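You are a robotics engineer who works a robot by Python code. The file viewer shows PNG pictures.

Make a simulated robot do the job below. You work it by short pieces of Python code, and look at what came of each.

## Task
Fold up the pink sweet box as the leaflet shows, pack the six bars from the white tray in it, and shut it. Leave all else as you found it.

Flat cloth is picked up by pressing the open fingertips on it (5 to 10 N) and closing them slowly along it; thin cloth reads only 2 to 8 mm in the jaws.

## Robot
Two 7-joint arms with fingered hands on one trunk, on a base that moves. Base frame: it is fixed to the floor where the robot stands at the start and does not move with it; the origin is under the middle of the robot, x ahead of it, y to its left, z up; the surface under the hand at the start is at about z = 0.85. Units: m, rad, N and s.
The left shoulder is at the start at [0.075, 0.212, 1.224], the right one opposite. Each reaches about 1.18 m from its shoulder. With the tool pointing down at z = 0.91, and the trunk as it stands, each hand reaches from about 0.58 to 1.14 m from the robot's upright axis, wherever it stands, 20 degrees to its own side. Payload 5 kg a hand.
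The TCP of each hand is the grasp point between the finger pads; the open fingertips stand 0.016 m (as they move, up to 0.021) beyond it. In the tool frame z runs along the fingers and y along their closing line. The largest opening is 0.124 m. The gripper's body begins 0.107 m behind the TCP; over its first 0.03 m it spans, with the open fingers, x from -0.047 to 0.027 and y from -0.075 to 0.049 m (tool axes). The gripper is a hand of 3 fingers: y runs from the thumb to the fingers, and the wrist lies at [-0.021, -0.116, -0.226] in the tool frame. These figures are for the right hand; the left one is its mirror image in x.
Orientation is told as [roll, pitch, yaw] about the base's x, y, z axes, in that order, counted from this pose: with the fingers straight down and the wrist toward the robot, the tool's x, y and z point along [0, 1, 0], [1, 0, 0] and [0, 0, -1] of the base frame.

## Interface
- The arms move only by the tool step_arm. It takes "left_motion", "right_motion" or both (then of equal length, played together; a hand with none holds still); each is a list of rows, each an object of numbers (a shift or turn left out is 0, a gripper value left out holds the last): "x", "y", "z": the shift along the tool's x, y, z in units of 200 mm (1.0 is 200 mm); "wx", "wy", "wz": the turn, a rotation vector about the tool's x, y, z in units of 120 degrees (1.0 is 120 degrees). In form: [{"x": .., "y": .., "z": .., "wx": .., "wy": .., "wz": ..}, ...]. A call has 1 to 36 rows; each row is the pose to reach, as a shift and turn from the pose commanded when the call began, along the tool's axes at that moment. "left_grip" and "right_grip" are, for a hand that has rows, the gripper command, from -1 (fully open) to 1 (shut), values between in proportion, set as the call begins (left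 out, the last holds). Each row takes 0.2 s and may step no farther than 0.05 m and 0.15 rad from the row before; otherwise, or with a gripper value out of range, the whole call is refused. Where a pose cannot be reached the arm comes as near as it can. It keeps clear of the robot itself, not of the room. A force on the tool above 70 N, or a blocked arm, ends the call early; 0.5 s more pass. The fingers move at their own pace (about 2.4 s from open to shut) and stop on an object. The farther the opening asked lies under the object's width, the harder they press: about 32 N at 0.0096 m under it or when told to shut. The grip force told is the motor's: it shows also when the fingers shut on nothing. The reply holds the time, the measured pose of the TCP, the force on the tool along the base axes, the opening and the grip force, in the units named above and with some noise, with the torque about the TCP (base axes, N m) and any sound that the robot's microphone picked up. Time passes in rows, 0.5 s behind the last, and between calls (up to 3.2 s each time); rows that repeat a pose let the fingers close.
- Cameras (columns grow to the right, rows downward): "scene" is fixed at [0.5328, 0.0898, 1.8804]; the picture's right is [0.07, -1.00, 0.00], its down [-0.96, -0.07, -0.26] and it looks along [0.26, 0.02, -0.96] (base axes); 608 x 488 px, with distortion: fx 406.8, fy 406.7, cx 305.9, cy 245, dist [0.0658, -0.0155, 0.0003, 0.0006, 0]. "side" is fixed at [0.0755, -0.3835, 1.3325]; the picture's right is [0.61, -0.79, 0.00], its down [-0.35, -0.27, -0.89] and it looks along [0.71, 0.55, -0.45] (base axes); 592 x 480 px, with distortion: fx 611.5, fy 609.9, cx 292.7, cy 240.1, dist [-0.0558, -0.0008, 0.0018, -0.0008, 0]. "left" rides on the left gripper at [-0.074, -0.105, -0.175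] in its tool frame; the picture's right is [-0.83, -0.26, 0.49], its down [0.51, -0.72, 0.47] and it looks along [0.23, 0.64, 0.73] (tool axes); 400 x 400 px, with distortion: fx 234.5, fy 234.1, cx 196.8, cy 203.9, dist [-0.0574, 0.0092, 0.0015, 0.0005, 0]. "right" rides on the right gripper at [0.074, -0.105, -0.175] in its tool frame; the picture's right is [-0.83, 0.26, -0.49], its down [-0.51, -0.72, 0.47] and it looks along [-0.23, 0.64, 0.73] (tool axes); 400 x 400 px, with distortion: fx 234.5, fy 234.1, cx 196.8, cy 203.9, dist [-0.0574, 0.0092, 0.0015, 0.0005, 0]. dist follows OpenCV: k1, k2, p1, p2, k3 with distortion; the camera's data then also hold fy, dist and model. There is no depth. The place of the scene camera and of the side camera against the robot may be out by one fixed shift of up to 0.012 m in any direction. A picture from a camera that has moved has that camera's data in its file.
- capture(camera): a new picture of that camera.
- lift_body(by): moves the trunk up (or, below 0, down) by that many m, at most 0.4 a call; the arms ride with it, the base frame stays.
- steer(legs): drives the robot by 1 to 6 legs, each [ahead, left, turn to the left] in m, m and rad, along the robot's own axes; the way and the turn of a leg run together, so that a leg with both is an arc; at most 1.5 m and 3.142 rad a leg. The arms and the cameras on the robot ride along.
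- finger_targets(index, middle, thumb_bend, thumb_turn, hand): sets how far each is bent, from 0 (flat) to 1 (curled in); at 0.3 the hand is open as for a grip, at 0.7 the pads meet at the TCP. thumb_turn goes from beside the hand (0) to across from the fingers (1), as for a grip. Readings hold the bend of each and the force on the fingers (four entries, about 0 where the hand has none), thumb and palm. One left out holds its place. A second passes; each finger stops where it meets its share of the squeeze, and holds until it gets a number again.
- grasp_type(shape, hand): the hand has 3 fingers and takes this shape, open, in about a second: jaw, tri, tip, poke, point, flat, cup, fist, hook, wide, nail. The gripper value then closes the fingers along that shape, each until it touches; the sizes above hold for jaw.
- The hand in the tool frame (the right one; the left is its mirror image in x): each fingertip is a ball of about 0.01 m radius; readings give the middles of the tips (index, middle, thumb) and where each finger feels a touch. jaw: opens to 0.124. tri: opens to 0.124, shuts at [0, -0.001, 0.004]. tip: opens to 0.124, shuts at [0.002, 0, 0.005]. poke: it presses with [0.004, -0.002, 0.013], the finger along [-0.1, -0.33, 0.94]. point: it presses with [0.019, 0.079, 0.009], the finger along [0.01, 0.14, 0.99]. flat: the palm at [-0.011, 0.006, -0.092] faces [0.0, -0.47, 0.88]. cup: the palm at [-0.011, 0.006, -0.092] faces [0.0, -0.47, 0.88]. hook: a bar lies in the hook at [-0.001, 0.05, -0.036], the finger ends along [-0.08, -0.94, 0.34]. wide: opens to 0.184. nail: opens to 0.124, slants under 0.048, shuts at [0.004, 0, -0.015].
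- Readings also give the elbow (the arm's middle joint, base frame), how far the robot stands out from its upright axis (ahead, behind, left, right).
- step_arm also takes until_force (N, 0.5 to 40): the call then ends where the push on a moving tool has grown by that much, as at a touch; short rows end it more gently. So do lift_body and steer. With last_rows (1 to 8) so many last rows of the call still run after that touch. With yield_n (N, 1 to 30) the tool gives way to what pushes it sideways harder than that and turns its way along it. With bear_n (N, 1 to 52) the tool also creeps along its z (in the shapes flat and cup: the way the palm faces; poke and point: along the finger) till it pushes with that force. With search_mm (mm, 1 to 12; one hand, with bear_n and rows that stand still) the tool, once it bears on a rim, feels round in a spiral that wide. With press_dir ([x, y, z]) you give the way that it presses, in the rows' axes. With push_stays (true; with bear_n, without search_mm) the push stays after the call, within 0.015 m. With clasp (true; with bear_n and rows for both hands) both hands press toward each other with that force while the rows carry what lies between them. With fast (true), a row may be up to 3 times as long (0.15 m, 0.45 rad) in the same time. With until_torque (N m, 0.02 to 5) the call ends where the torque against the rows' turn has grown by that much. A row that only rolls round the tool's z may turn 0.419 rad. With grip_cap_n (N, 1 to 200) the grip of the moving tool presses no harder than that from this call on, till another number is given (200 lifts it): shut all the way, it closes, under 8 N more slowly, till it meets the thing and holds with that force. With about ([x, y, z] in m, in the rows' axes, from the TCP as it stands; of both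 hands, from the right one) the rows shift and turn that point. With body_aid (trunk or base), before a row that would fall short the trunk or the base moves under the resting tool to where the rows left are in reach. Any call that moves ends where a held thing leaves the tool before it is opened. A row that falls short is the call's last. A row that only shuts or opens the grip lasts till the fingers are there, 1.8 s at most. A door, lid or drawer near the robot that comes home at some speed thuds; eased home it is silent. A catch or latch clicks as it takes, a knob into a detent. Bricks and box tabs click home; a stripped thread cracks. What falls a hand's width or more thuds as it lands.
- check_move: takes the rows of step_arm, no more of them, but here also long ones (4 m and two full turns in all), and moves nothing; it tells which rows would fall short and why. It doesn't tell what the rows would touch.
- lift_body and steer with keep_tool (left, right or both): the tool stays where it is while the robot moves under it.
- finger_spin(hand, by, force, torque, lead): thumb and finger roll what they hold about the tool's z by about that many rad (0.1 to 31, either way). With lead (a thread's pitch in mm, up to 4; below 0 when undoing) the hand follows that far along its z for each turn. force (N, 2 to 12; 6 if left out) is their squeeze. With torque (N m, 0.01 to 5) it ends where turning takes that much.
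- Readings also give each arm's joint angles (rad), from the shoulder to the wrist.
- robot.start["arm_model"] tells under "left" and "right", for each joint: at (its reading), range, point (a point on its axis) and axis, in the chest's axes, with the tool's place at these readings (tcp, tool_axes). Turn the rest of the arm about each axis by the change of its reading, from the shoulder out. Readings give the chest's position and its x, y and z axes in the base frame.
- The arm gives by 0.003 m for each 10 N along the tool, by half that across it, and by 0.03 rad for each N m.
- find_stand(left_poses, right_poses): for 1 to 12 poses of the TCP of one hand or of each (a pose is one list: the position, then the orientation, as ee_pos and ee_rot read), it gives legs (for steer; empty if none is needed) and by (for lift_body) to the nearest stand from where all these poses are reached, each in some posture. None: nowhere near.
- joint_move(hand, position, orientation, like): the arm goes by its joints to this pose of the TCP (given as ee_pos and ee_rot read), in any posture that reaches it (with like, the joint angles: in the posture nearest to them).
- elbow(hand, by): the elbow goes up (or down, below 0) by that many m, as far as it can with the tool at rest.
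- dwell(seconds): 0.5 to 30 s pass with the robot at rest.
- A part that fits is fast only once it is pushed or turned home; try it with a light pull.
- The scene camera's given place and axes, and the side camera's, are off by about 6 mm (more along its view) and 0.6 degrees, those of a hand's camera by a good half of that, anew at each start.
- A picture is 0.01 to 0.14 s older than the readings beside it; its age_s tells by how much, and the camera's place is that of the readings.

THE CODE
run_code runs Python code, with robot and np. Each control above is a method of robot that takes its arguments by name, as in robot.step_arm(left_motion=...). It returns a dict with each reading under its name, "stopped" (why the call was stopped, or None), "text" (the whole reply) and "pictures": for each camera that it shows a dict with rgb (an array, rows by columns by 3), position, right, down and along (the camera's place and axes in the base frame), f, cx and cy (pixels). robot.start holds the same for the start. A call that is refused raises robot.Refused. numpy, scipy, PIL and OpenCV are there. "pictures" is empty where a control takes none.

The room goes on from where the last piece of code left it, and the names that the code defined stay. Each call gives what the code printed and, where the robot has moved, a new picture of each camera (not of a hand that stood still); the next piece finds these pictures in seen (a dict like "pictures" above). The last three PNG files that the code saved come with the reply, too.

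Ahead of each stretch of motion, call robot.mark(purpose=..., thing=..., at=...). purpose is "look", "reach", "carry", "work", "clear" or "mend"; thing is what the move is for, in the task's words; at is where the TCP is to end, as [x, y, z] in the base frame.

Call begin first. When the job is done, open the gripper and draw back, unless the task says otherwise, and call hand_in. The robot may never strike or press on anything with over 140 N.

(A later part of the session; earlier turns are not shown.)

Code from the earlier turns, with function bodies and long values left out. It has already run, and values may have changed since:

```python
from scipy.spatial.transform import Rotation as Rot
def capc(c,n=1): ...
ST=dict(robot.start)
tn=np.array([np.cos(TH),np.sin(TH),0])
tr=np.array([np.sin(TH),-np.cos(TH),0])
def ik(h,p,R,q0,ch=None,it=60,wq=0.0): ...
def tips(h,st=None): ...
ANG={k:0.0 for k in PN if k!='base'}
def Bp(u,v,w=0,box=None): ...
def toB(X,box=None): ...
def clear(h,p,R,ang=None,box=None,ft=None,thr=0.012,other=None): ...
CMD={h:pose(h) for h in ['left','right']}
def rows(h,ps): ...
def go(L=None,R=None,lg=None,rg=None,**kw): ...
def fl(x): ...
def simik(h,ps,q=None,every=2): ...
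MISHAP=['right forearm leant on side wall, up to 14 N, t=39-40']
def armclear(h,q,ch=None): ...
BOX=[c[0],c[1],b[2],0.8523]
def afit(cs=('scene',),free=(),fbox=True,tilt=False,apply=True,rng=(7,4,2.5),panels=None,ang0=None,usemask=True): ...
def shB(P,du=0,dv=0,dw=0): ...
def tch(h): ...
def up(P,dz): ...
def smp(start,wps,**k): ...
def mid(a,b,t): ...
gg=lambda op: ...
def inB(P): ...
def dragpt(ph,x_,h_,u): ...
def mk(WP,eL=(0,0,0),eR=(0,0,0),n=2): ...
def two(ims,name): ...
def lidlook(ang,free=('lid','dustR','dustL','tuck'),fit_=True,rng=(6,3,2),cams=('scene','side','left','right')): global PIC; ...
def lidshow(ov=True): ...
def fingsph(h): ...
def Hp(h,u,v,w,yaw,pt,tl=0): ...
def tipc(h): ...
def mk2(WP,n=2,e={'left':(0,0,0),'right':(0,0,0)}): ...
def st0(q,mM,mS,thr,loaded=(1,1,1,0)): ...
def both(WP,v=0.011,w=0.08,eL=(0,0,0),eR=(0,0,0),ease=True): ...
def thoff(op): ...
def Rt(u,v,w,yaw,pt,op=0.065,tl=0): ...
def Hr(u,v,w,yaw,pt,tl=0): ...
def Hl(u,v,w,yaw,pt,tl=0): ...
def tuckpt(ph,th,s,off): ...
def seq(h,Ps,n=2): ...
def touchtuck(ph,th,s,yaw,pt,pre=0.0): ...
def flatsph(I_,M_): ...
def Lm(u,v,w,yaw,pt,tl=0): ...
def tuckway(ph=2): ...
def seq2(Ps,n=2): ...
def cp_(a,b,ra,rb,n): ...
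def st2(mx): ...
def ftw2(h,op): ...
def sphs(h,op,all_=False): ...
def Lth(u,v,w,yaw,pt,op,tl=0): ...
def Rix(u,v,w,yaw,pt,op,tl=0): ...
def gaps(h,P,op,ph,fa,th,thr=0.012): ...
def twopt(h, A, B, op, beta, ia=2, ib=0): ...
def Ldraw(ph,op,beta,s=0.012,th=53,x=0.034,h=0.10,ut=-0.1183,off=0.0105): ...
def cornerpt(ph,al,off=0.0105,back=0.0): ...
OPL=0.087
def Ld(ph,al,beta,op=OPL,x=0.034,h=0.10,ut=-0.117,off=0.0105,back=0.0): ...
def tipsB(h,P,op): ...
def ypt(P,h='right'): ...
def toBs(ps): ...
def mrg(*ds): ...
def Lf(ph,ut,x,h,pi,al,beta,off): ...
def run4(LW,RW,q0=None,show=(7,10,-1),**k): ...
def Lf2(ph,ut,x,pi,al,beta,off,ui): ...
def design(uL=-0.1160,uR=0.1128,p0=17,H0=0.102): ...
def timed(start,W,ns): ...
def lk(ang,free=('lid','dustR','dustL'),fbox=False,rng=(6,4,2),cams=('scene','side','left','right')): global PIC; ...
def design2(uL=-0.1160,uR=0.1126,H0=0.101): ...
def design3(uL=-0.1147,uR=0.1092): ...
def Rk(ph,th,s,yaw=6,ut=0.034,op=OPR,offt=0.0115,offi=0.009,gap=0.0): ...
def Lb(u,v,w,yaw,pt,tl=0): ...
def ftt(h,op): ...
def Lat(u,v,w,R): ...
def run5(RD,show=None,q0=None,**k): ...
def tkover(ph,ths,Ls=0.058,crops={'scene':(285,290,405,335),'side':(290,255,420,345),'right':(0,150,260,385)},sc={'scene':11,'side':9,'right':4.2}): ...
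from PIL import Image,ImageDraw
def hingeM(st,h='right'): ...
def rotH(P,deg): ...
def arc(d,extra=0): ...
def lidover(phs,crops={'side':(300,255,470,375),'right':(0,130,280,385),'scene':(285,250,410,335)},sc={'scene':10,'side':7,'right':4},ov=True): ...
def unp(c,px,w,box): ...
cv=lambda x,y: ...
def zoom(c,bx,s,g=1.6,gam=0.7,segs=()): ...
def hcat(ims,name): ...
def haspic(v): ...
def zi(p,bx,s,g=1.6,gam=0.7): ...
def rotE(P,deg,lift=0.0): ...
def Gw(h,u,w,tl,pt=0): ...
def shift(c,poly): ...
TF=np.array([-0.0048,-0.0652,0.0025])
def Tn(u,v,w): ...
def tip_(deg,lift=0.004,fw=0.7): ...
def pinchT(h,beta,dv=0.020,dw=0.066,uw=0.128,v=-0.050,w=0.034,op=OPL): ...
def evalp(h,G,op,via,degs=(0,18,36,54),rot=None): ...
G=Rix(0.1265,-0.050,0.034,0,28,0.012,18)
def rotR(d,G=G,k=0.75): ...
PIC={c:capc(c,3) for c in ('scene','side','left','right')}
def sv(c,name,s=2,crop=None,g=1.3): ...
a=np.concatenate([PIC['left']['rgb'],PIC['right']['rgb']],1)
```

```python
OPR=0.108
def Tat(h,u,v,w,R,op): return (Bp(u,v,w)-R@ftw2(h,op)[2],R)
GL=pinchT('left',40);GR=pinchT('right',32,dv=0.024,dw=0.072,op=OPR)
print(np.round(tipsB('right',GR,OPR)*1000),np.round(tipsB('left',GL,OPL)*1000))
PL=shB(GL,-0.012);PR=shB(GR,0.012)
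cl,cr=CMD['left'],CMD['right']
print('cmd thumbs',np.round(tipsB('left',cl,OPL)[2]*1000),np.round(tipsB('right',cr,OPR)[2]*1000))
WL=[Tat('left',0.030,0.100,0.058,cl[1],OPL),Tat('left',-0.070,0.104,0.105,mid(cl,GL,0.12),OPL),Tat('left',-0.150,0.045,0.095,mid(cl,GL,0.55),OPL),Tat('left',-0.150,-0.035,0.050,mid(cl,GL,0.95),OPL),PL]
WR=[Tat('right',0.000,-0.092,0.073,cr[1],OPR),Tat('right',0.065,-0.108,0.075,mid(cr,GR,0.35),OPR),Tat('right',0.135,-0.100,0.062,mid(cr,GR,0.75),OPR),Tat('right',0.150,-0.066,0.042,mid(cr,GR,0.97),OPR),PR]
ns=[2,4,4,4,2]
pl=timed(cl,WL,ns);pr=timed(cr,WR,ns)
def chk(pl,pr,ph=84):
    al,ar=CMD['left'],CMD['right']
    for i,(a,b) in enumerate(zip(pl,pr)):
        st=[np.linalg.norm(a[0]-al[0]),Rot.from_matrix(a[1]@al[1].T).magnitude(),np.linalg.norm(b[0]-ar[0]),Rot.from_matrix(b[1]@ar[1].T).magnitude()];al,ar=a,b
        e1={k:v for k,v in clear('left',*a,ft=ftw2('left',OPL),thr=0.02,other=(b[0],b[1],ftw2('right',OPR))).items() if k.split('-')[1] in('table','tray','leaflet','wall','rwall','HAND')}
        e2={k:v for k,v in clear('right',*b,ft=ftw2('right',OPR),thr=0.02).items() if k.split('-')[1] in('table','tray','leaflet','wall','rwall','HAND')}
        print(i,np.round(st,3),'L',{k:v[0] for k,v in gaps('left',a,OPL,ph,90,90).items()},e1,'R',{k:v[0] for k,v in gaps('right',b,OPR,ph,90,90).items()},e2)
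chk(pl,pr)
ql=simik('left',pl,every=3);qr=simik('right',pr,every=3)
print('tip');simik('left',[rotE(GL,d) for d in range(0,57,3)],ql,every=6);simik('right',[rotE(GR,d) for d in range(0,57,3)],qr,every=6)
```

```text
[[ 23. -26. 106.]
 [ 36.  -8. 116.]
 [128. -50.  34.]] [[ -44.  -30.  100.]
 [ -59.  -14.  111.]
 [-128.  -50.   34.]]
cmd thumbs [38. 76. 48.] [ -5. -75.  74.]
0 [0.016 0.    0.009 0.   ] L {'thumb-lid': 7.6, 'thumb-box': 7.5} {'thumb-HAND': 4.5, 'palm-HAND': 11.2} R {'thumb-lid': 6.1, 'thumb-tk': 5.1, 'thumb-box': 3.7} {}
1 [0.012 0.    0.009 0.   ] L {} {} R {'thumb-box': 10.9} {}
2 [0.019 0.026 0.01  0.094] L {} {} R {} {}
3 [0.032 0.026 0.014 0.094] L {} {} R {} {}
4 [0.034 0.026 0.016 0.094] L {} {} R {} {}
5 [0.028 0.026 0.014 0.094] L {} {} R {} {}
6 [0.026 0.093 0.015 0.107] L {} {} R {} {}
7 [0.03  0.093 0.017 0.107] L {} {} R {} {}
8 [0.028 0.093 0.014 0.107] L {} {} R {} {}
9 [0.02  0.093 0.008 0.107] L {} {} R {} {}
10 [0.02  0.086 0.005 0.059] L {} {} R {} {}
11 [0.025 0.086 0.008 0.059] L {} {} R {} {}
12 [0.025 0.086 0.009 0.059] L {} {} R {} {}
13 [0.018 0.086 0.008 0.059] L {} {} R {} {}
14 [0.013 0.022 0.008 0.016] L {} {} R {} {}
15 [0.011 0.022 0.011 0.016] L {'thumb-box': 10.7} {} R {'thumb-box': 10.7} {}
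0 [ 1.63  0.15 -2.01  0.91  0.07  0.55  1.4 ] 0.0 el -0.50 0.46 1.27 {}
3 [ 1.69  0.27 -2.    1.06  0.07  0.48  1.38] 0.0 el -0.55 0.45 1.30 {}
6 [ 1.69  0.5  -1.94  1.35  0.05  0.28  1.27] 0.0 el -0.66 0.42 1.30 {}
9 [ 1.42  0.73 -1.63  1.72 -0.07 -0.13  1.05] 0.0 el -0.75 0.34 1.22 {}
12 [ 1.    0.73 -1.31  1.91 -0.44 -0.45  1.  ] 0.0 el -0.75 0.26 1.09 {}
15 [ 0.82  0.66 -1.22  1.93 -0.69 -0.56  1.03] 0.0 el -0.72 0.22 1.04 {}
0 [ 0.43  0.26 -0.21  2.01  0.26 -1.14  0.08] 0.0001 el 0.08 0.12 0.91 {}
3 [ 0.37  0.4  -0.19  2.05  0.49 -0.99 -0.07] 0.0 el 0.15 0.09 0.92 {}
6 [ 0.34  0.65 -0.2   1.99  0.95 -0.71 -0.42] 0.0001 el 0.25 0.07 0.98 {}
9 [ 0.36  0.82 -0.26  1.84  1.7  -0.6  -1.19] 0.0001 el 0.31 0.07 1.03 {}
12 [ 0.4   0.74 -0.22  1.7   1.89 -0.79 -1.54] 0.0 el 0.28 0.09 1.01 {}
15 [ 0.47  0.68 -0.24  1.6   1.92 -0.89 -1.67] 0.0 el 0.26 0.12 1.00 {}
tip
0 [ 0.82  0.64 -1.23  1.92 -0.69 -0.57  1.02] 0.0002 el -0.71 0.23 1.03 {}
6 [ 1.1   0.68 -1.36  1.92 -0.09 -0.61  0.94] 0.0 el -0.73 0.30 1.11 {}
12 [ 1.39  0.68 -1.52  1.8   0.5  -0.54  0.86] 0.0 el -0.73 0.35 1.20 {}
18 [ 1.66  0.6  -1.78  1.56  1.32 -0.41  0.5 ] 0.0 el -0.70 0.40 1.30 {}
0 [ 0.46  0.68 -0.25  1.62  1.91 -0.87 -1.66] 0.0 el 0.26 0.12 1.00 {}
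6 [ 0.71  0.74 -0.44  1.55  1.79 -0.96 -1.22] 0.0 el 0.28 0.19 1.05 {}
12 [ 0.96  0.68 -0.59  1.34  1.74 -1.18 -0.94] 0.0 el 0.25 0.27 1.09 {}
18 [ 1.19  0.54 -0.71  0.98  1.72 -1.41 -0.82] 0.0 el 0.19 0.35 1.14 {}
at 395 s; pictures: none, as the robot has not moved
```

```python
WL2=[shB(cl,0,0.008,0)]+WL;WR2=[shB(cr,0,-0.004,0)]+WR
ns=[1,2,4,4,4,2]
pl=timed(cl,WL2,ns);pr=timed(cr,WR2,ns)
robot.mark(purpose='mend',thing='pink sweet box',at=fl(PR[0]))
r=go(pl,pr,rg=gg(OPR))
PIC={c:capc(c,3) for c in ('scene','side','left','right')}
lidshow()
```

```text
t 399.3 stopped: None
  * left joints allow a turn about the tool's z of: [1.745, -3.665]
  * right joints allow a turn about the tool's z of: [0.698, -4.189]
  left tipsB [[-57, -29, 102], [-72, -14, 113], [-140, -49, 35]] F [-0.5, 0.0, 1.2] ff [0.0, 0.0, 0.1, 0.0, 0.0, 0.0] op 0.0854 err [ 0.6 -0.1  1.9] elbow rnz -0.73 0.23 1.04
  right tipsB [[36, -27, 103], [48, -8, 114], [139, -50, 33]] F [0.4, 0.6, 1.0] ff [0.1, 0.1, 0.1, 0.0, 0.0, 0.0] op 0.1063 err [-0.8 -0.7 -0.3] elbow rnz 0.25 0.12 0.99
at 399 s; pictures: scene, right, left, side, a.png, b.png, c.png
```

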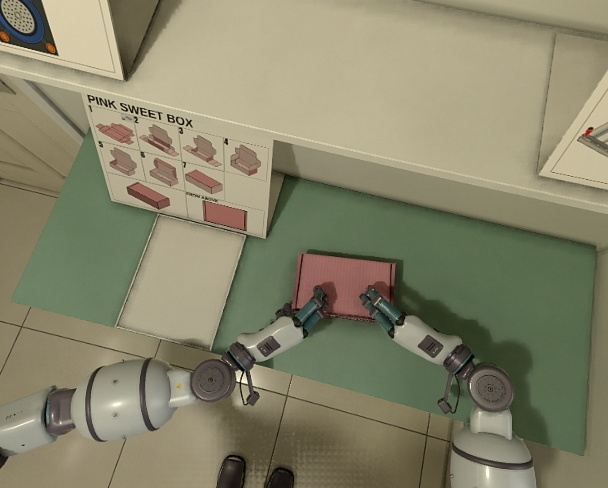

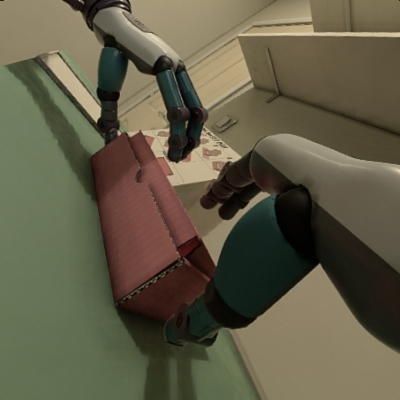

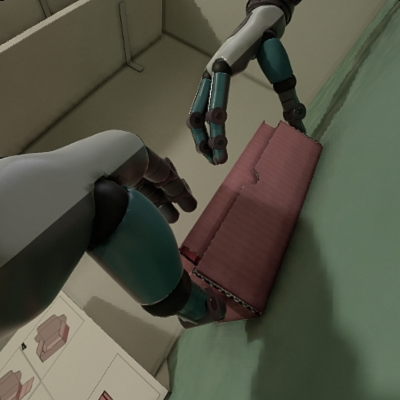

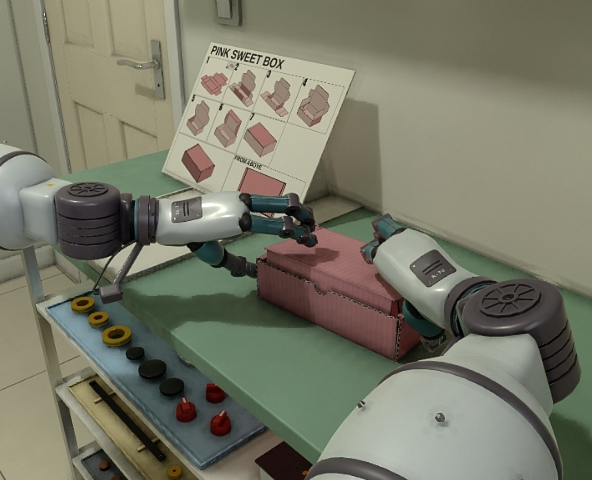

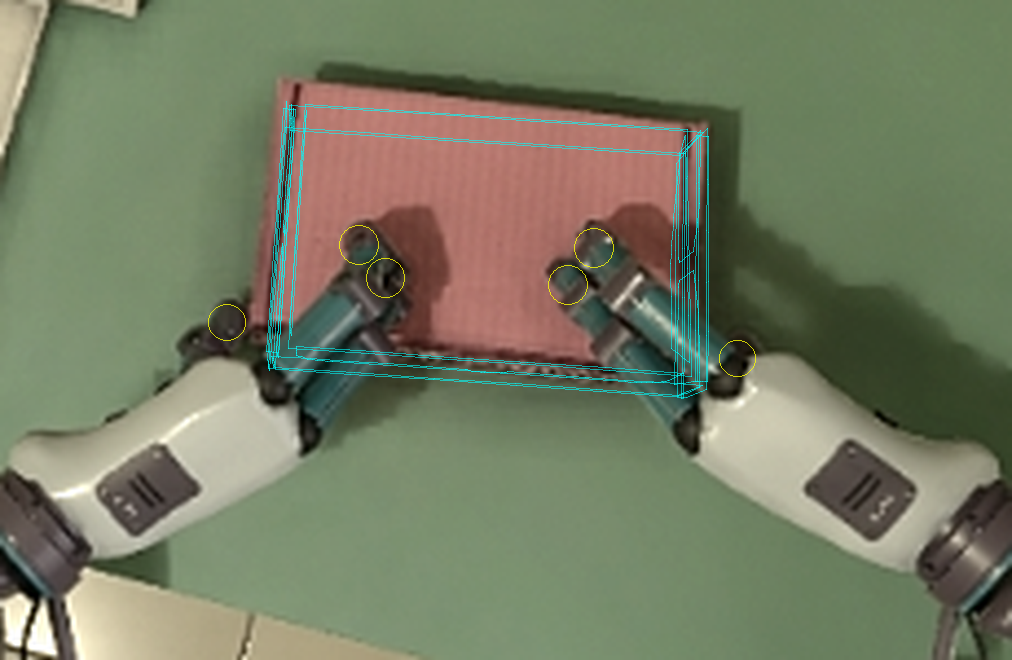

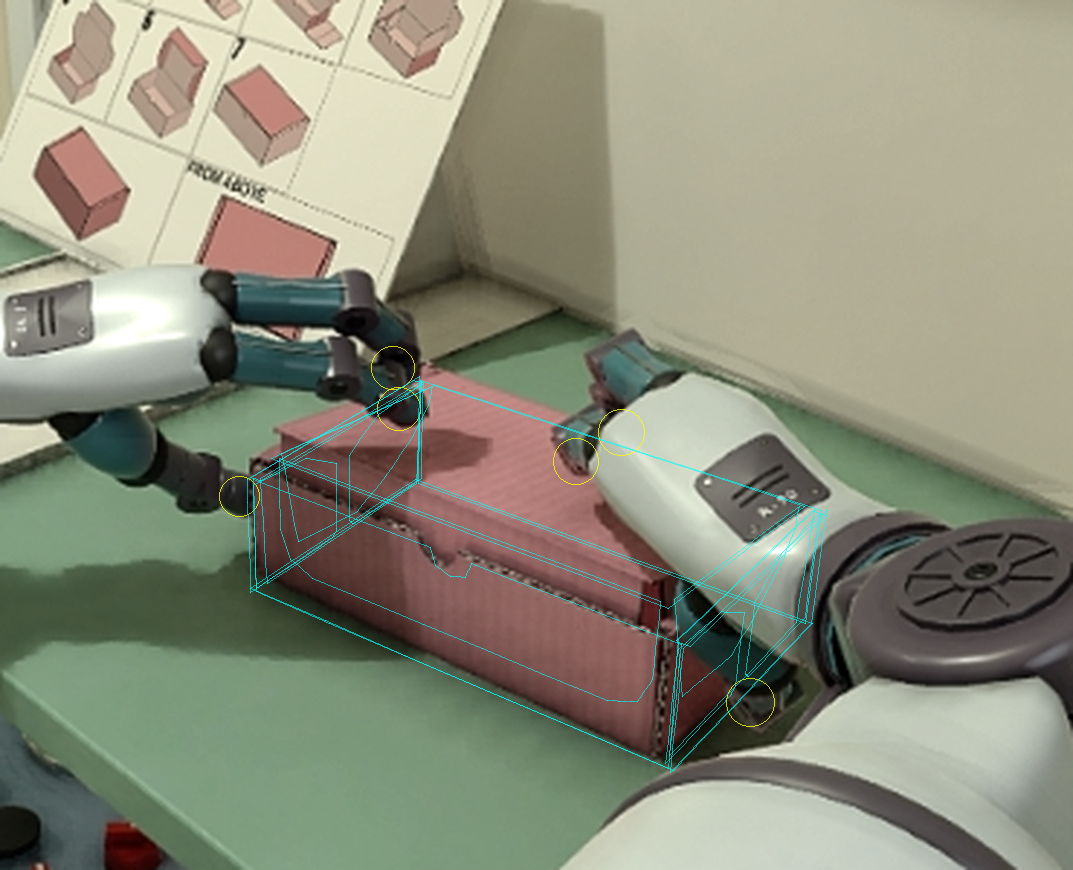

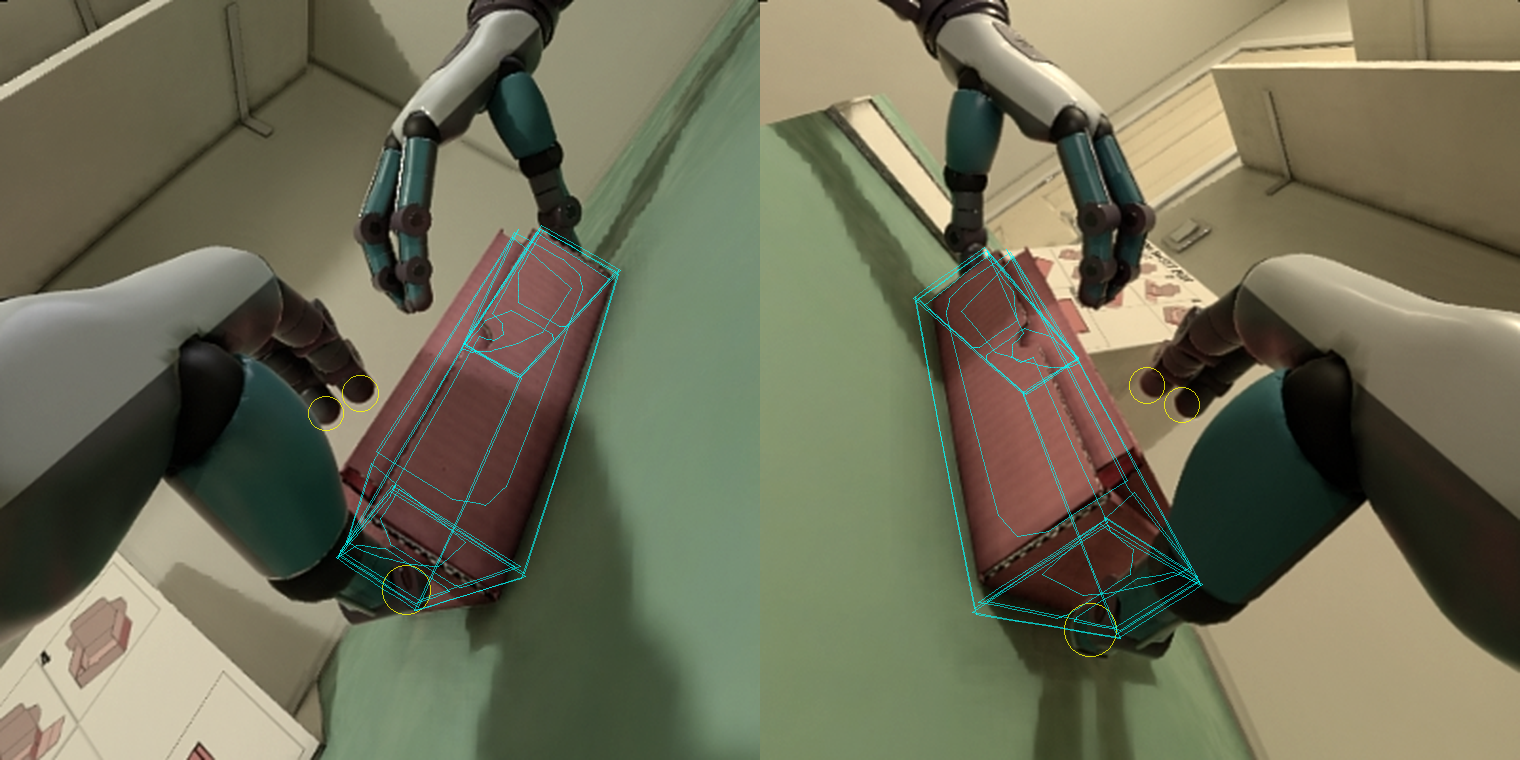

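```python
BOXold=list(BOX)
c_=Bp(-0.005,0.007);BOX[0],BOX[1]=c_[0],c_[1]
ANG['lid']=82
afit(('scene','side','left','right'),free=('lid',),rng=(6,4,2.5,2),usemask=False)
lidshow()
print(toB(Bp(0,0,0,BOXold)))
```

```text
box r -0.1128 n 0.6999 yaw 7.5 [0.8523] {'lid': 79.7} n 579 med res 0.69 {'sc.lid': 29, 'si.lid': 20, 'le.lid': 34, 'ri.lid': 24}
[ 0.0054 -0.0107  0.    ]
at 399 s; pictures: a.png, b.png, c.png
```

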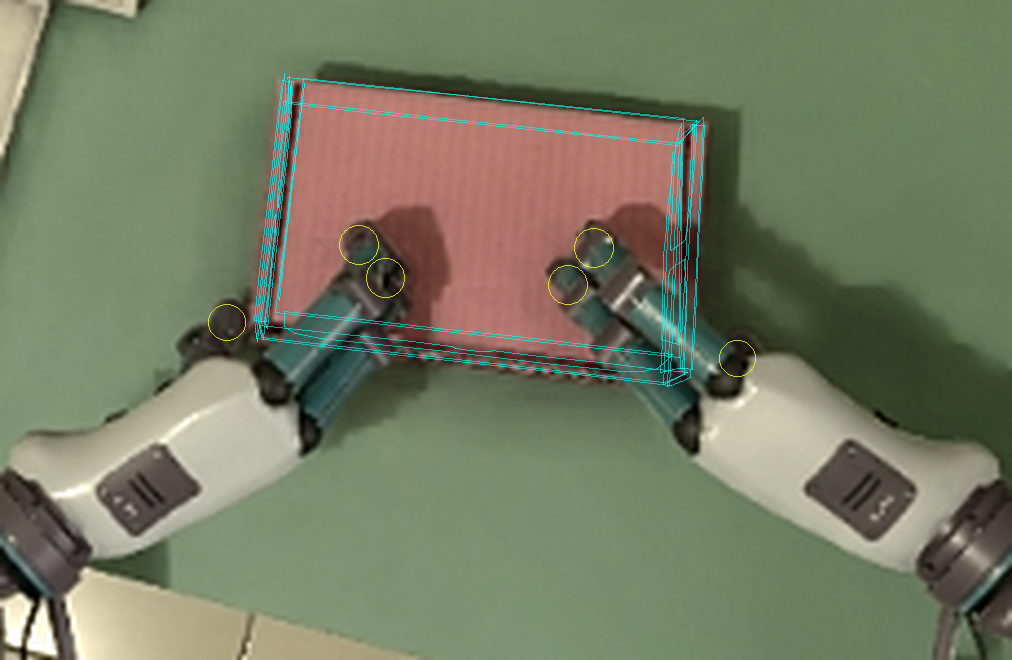

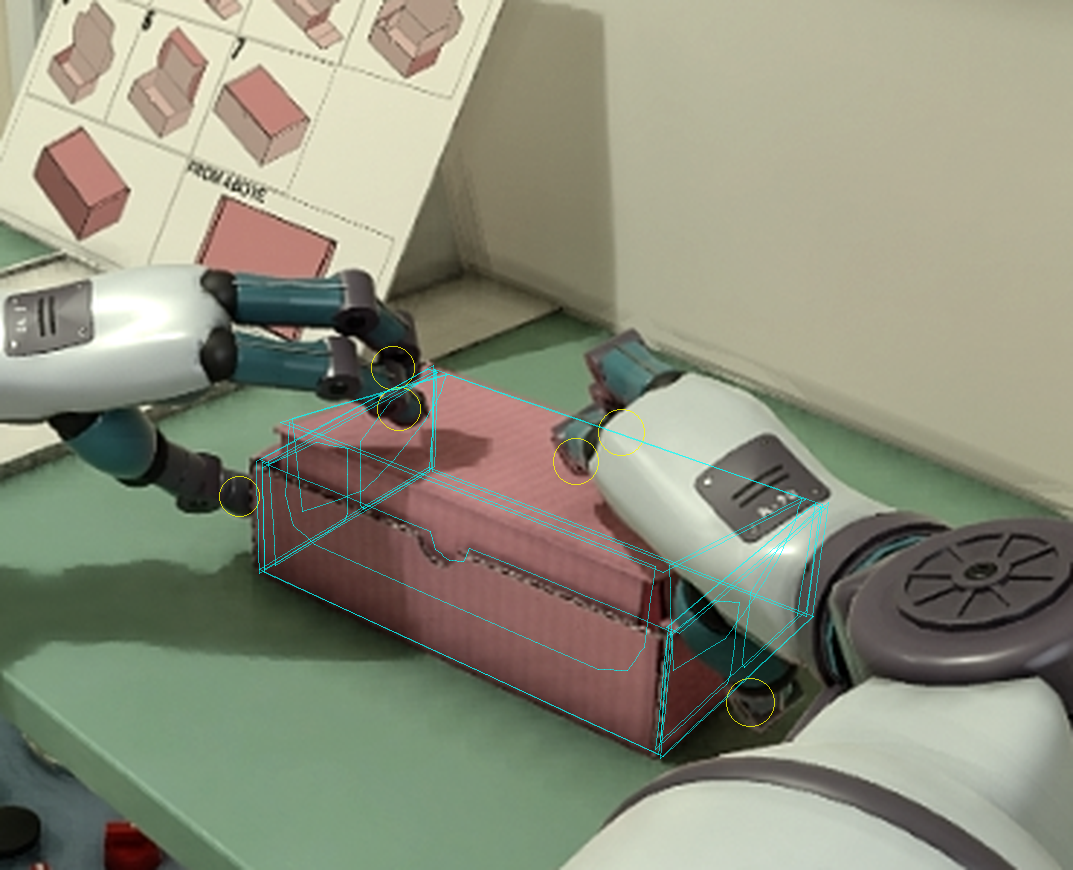

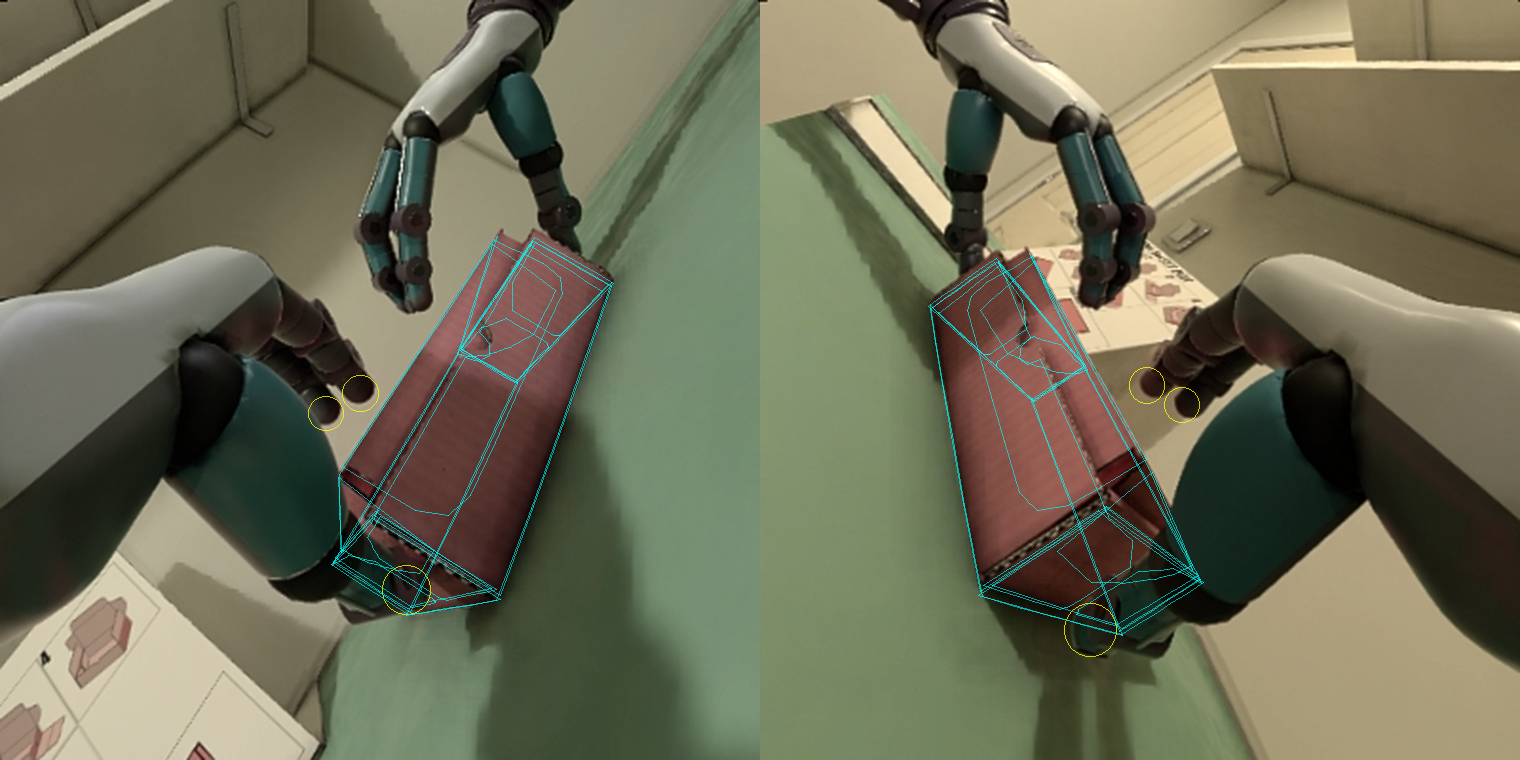

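```python
MISHAP.append('on letting go, box slid 1 cm back and lid rose to ~80 deg (tuck still inside)')
ANG['lid']=80.5
print('now',np.round(toB(tips('left'))*1000),np.round(toB(tips('right'))*1000))
GL=pinchT('left',40,uw=0.1255,v=-0.052,dw=0.068);GR=pinchT('right',32,dv=0.024,dw=0.074,op=OPR,uw=0.1255,v=-0.052)
cl,cr=CMD['left'],CMD['right']
pl=timed(cl,[shB(GL,-0.0075),GL],[2,3]);pr=timed(cr,[shB(GR,0.0075),GR],[2,3])
chk(pl,pr,80)
robot.mark(purpose='mend',thing='pink sweet box',at=fl(GR[0]))
r=go(pl,pr)
print(tch('left'),tch('right'))
```

```text
now [[ -51.  -42.  102.]
 [ -66.  -28.  113.]
 [-133.  -66.   35.]] [[ 43. -36. 103.]
 [ 53. -17. 114.]
 [147. -55.  33.]]
0 [0.009 0.022 0.008 0.025] L {'index-lid': 8.2, 'thumb-box': 3.7} {} R {'thumb-box': 9.8} {}
1 [0.004 0.022 0.006 0.025] L {'index-lid': 9.6, 'thumb-box': 3.7} {} R {'thumb-box': 3.7} {}
2 [0.001 0.    0.004 0.   ] L {'index-lid': 9.6, 'thumb-box': 2.7} {} R {'thumb-dR': 11.4, 'thumb-box': 0.1} {}
3 [0.003 0.    0.003 0.   ] L {'index-lid': 9.6, 'thumb-dL': 11.3, 'thumb-box': 0.0} {} R {'thumb-dR': 8.6, 'thumb-box': -2.6} {}
4 [0.004 0.    0.001 0.   ] L {'index-lid': 9.6, 'thumb-dL': 7.5, 'thumb-box': -3.8} {} R {'thumb-dR': 7.5, 'thumb-box': -3.8} {}
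t 400.7 stopped: None
  * left_touch: [-, -, [-0.0048, -0.0498, 0.0056]]
  * right_touch: [-, -, [0.0049, -0.0579, 0.0071]]
  * left joints allow a turn about the tool's z of: [1.571, -3.665]
  * right joints allow a turn about the tool's z of: [0.698, -4.189]
  left tipsB [[-46, -31, 102], [-60, -16, 113], [-129, -52, 35]] F [-0.4, 2.4, 0.1] ff [0.1, 0.1, 0.0, 0.0, 2.2, 0.0] op 0.0864 err [0.6 1.  0.9] elbow rnz -0.72 0.23 1.04
  right tipsB [[24, -28, 105], [35, -10, 115], [127, -51, 32]] F [0.2, -1.2, 1.0] ff [0.0, 0.0, 0.1, 0.1, 0.7, 0.0] op 0.109 err [-0.2 -1.2 -0.7] elbow rnz 0.24 0.11 0.98
[None, None, [-119.3, -52.0, 34.7]] [None, None, [116.5, -50.8, 32.2]]
at 401 s; pictures: scene, right, left, side
```

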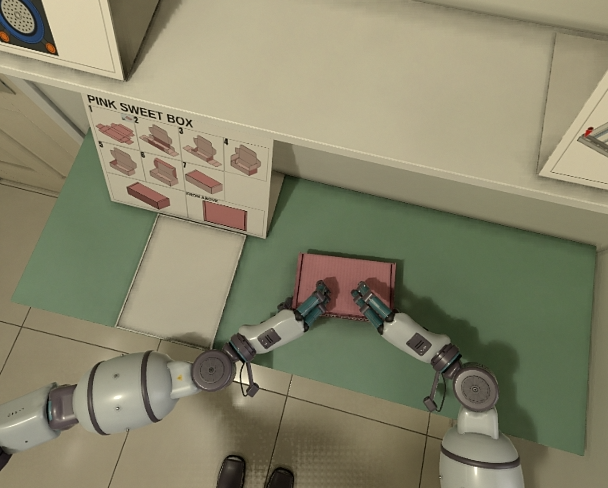

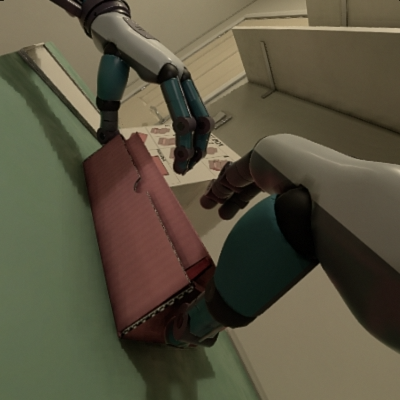

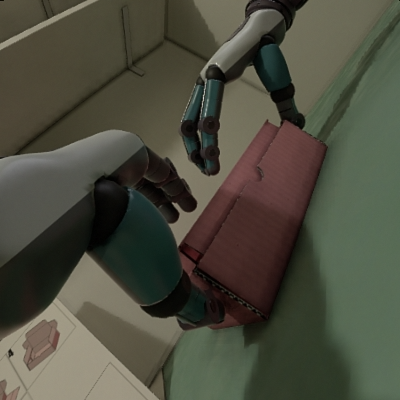

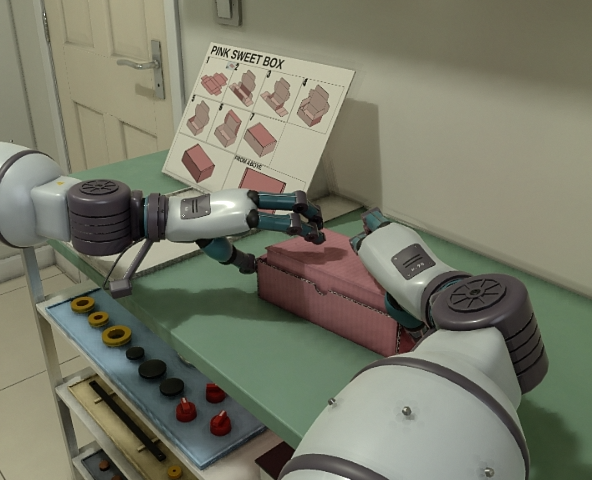

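```python
GL2=shB(GL,0.0032);GR2=shB(GR,-0.0038)
degs=[0,0,1.5,4.5,8,12]
pl=[shB(GL,0.0018)]+[rotE(GL2,d) for d in degs[1:]];pr=[shB(GR,-0.002)]+[rotE(GR2,d) for d in degs[1:]]
robot.mark(purpose='mend',thing='pink sweet box',at=fl(rotE(GR2,54)[0]))
r=go(pl,pr)
print(tch('left'),tch('right'))
```

```text
t 402.4 stopped: None
  * left_touch: [-, -, [-0.0042, -0.0499, 0.0065]]
  * right_touch: [-, -, [0.0035, -0.0598, 0.006]]
  * left joints allow a turn about the tool's z of: [5.061, -3.316]
  * right joints allow a turn about the tool's z of: [3.316, -2.443]
  left tipsB [[-43, -6, 119], [-58, 11, 127], [-126, -39, 58]] F [0.0, 7.0, -0.8] ff [0.1, 0.0, 0.0, 0.0, 6.9, 0.1] op 0.0879 err [ 2.2  2.1 -1.7] elbow rnz -0.73 0.28 1.10
  right tipsB [[20, -3, 121], [32, 17, 127], [125, -41, 56]] F [-0.2, -6.6, -2.3] ff [0.0, 0.0, 0.0, 0.0, 7.1, 0.1] op 0.1077 err [ 0.1 -1.9 -2.2] elbow rnz 0.26 0.16 1.02
[None, None, [-117.7, -39.2, 56.9]] [None, None, [116.5, -40.6, 56.0]]
at 403 s; pictures: scene, right, left, side
```

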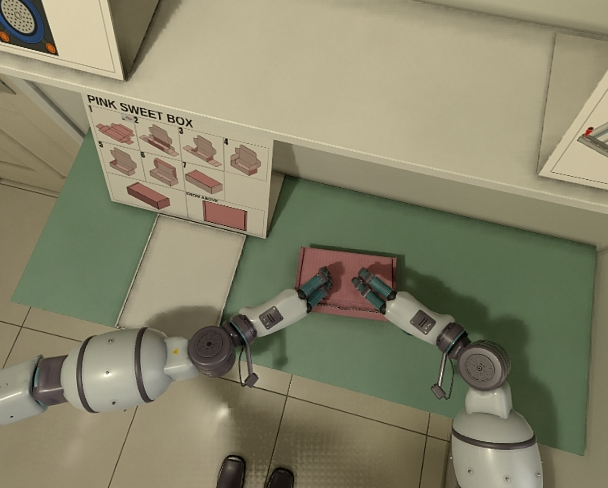

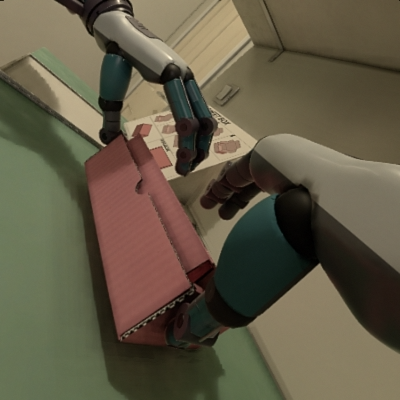

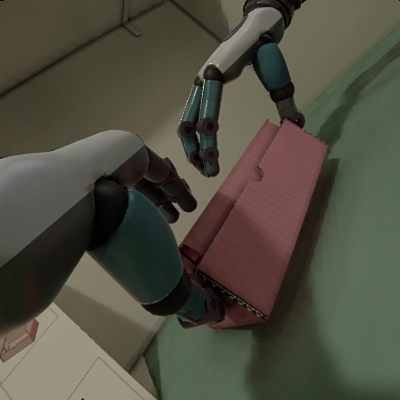

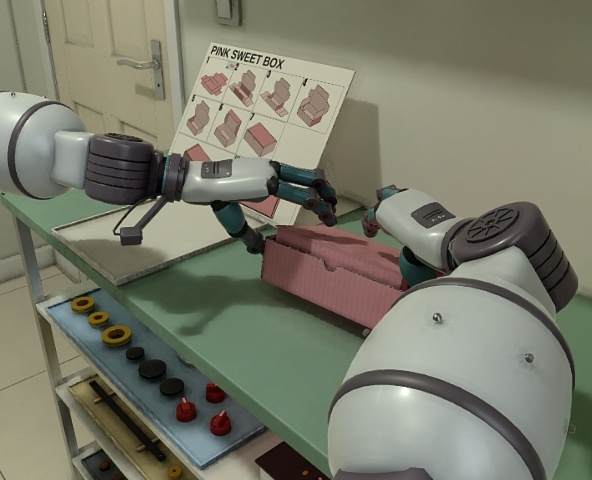

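```python
degs=[14.5,19,24,29,34,39,44,48,51.5,54]
r=go([rotE(GL2,d) for d in degs],[rotE(GR2,d) for d in degs])
print(tch('left'),tch('right'))
```

```text
t 405.3 stopped: None
  * left_touch: [-, -, [-0.0059, -0.0503, 0.006]]
  * right_touch: [-, -, [0.0042, -0.0578, 0.0071]]
  * left joints allow a turn about the tool's z of: [0.0, 0.0]
  * right joints allow a turn about the tool's z of: [3.316, -0.698]
  left tipsB [[-44, 93, 142], [-58, 111, 136], [-125, 27, 119]] F [0.1, 8.8, -1.5] ff [0.0, 0.0, 0.0, 0.0, 9.6, 0.0] op 0.0873 err [-0.9  2.7 -0.2] elbow rnz -0.66 0.42 1.37
  right tipsB [[22, 98, 142], [34, 118, 133], [126, 27, 118]] F [-0.6, -8.9, -1.3] ff [0.0, 0.0, 0.0, 0.1, 9.3, 0.0] op 0.1086 err [-1.4 -4.1  0.5] elbow rnz 0.19 0.35 1.14
[None, None, [-117.7, 26.0, 119.0]] [None, None, [116.5, 28.0, 117.5]]
at 405 s; pictures: scene, right, left, side
```

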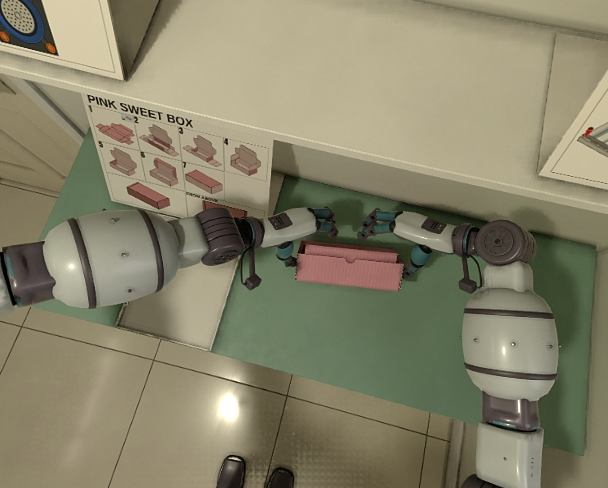

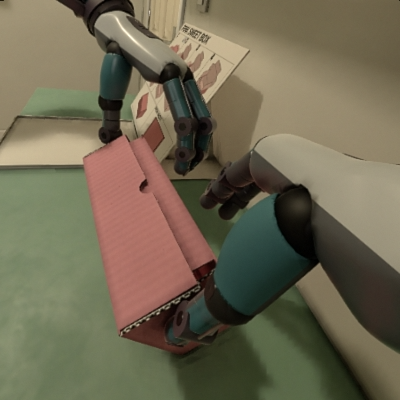

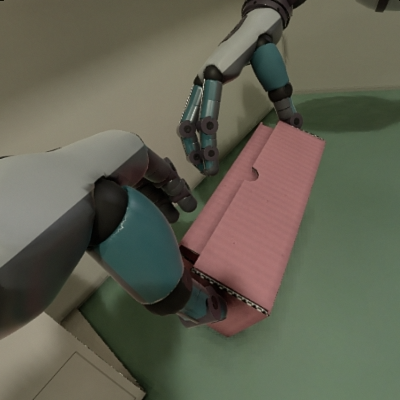

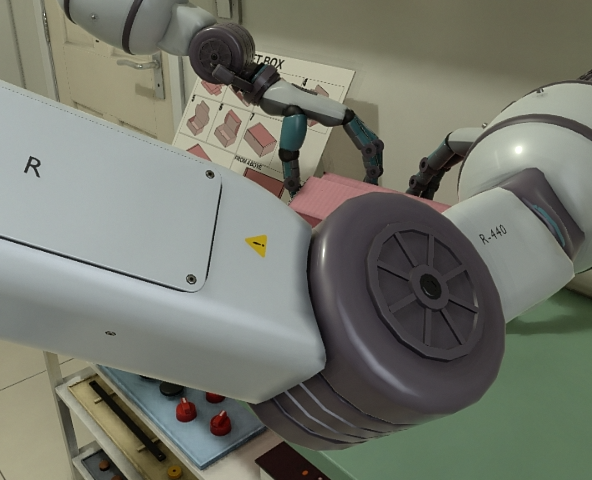

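```python
def pressP(h,w,u=0.058,v=-0.044,dw=0.046):
    s=1 if h=='right' else -1;op=OPR if h=='right' else OPL;f=ftw2(h,op);D=np.linalg.norm(f[0]-f[2]);dv=0.022;du=np.sqrt(D*D-dv*dv-dw*dw)
    return twopt(h,(s*(u+du),v-dv,w-dw),(s*u,v,w),op,40 if h=='left' else 34)
HL=pressP('left',0.101,u=0.052,dw=0.050);HR=pressP('right',0.101,u=0.046,dw=0.050)
EL=pressP('left',0.072,u=0.052,dw=0.050);ER=pressP('right',0.072,u=0.046,dw=0.050)
for h,P,op in(('left',HL,OPL),('right',HR,OPR),('left',EL,OPL),('right',ER,OPR)): print(h,np.round(tipsB(h,P,op)*1000).tolist())
degs=[52,48,43,37,31,25,19,13,8,4,1.5,0]
pl=[rotE(GL2,d) for d in degs]+timed(GL2,[shB(GL2,-0.012),HL],[2,3]);pr=[rotE(GR2,d) for d in degs]+timed(GR2,[shB(GR2,0.012),HR],[2,3])
sv_=dict(CMD);CMD['left'],CMD['right']=GL2,GR2
chk(pl[12:],pr[12:],80.5);CMD['left'],CMD['right']=HL,HR;chk([EL],[ER],90);CMD.update(sv_)
simik('left',pl+[EL],every=4);simik('right',pr+[ER],every=4)
print(ST['left_joint angles'],ST['right_joint angles'])
```

```text
left [[-52.0, -44.0, 101.0], [-65.0, -28.0, 114.0], [-146.0, -66.0, 51.0]]
right [[46.0, -44.0, 101.0], [56.0, -25.0, 113.0], [164.0, -66.0, 51.0]]
left [[-52.0, -44.0, 72.0], [-65.0, -28.0, 85.0], [-146.0, -66.0, 22.0]]
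right [[46.0, -44.0, 72.0], [56.0, -25.0, 84.0], [164.0, -66.0, 22.0]]
0 [0.007 0.    0.006 0.   ] L {'index-lid': 10.5, 'thumb-dL': 11.4, 'thumb-box': 0.2} {} R {'thumb-dR': 9.4, 'thumb-box': -1.9} {}
1 [0.005 0.    0.006 0.   ] L {'index-lid': 10.5, 'thumb-box': 5.0} {} R {'thumb-box': 4.4} {}
2 [0.003 0.066 0.007 0.072] L {'index-lid': 8.4, 'thumb-box': 10.0} {} R {} {}
3 [0.006 0.066 0.009 0.072] L {'index-lid': 7.6} {} R {'index-lid': 10.4} {}
4 [0.008 0.066 0.011 0.072] L {'index-lid': 7.6} {} R {'index-lid': 7.6} {}
0 [0.029 0.    0.029 0.   ] L {'index-lid': -2.1, 'middle-lid': 11.0, 'index-tk': 11.1, 'index-box': -2.5, 'middle-box': 10.6} {'thumb-table': 14.3} R {'index-lid': -2.1, 'middle-lid': 9.9, 'index-tk': 11.8, 'index-box': -2.5, 'middle-box': 9.6} {'thumb-table': 14.3}
0 [ 1.93  0.48 -2.21  1.54  1.37 -0.1   0.68] 0.0001 el -0.65 0.42 1.40 {}
4 [ 1.41  0.68 -1.59  1.8   0.29 -0.48  1.  ] 0.0001 el -0.73 0.35 1.21 {}
8 [ 1.    0.68 -1.33  1.9  -0.46 -0.54  1.07] 0.0 el -0.73 0.27 1.08 {}
12 [ 0.85  0.67 -1.24  1.89 -0.75 -0.49  1.13] 0.0001 el -0.73 0.23 1.04 {'tray': 0.049}
16 [ 1.07  0.71 -1.44  1.98 -0.4  -0.65  0.87] 0.0 el -0.74 0.28 1.11 {}
17 [ 1.02  0.7  -1.43  1.93 -0.47 -0.62  0.9 ] 0.0 el -0.74 0.27 1.09 {}
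0 [ 1.14  0.54 -0.65  1.06  1.67 -1.36 -0.77] 0.0 el 0.20 0.34 1.12 {}
4 [ 0.86  0.68 -0.51  1.44  1.69 -1.08 -0.94] 0.0 el 0.25 0.24 1.07 {}
8 [ 0.55  0.69 -0.32  1.63  1.79 -0.85 -1.39] 0.0 el 0.26 0.14 1.01 {}
12 [ 0.45  0.65 -0.23  1.64  1.86 -0.83 -1.62] 0.0 el 0.25 0.11 0.99 {}
16 [ 0.48  0.77 -0.29  1.71  1.72 -0.83 -1.53] 0.0 el 0.29 0.11 1.02 {}
17 [ 0.46  0.74 -0.3   1.67  1.73 -0.83 -1.6 ] 0.0 el 0.28 0.11 1.01 {}
[1.868, 0.515, -2.1, 1.501, 1.721, -0.197, 0.283] [1.171, 0.527, -0.661, 1.004, 1.672, -1.395, -0.773]
at 405 s; pictures: none, as the robot has not moved
```

```python
c=robot.check_move(left_motion=rows('left',pl),right_motion=rows('right',pr));print(c['text'][:600])
if 'short' not in c['text'] or 'no row' in c['text'].lower() or 'none' in c['text'].lower():
    robot.mark(purpose='mend',thing='pink sweet box',at=fl(HR[0]))
    r=go(pl,pr)
    PIC={c:capc(c,3) for c in ('scene','side','left','right')}
    lidshow()
```

```text
every row is in reach
left fingertips at the last pose, as now bent (base frame): [[0.667, 0.054, 0.953], [0.684, 0.066, 0.966], [0.647, 0.147, 0.902]]
right fingertips at the last pose, as now bent (base frame): [[0.664, -0.046, 0.951], [0.683, -0.056, 0.964], [0.64, -0.161, 0.901]]
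t 409.9 stopped: None
  * left joints allow a turn about the tool's z of: [1.396, -3.665]
  * right joints allow a turn about the tool's z of: [3.84, -3.84]
  left tipsB [[-55, -42, 100], [-67, -27, 113], [-146, -65, 51]] F [0.1, -0.5, -1.5] ff [0.0, 0.0, 0.0, 0.1, 0.1, 0.0] op 0.084 err [ 1.2  1.1 -0.9] elbow rnz -0.74 0.27 1.10
  right tipsB [[48, -44, 98], [57, -26, 111], [164, -65, 48]] F [0.6, -0.9, -0.4] ff [0.1, 0.1, 0.0, 0.0, 0.0, 0.0] op 0.1082 err [-0.5 -0.6 -0.9] elbow rnz 0.29 0.11 1.03
at 410 s; pictures: scene, right, left, side, a.png, b.png, c.png
```

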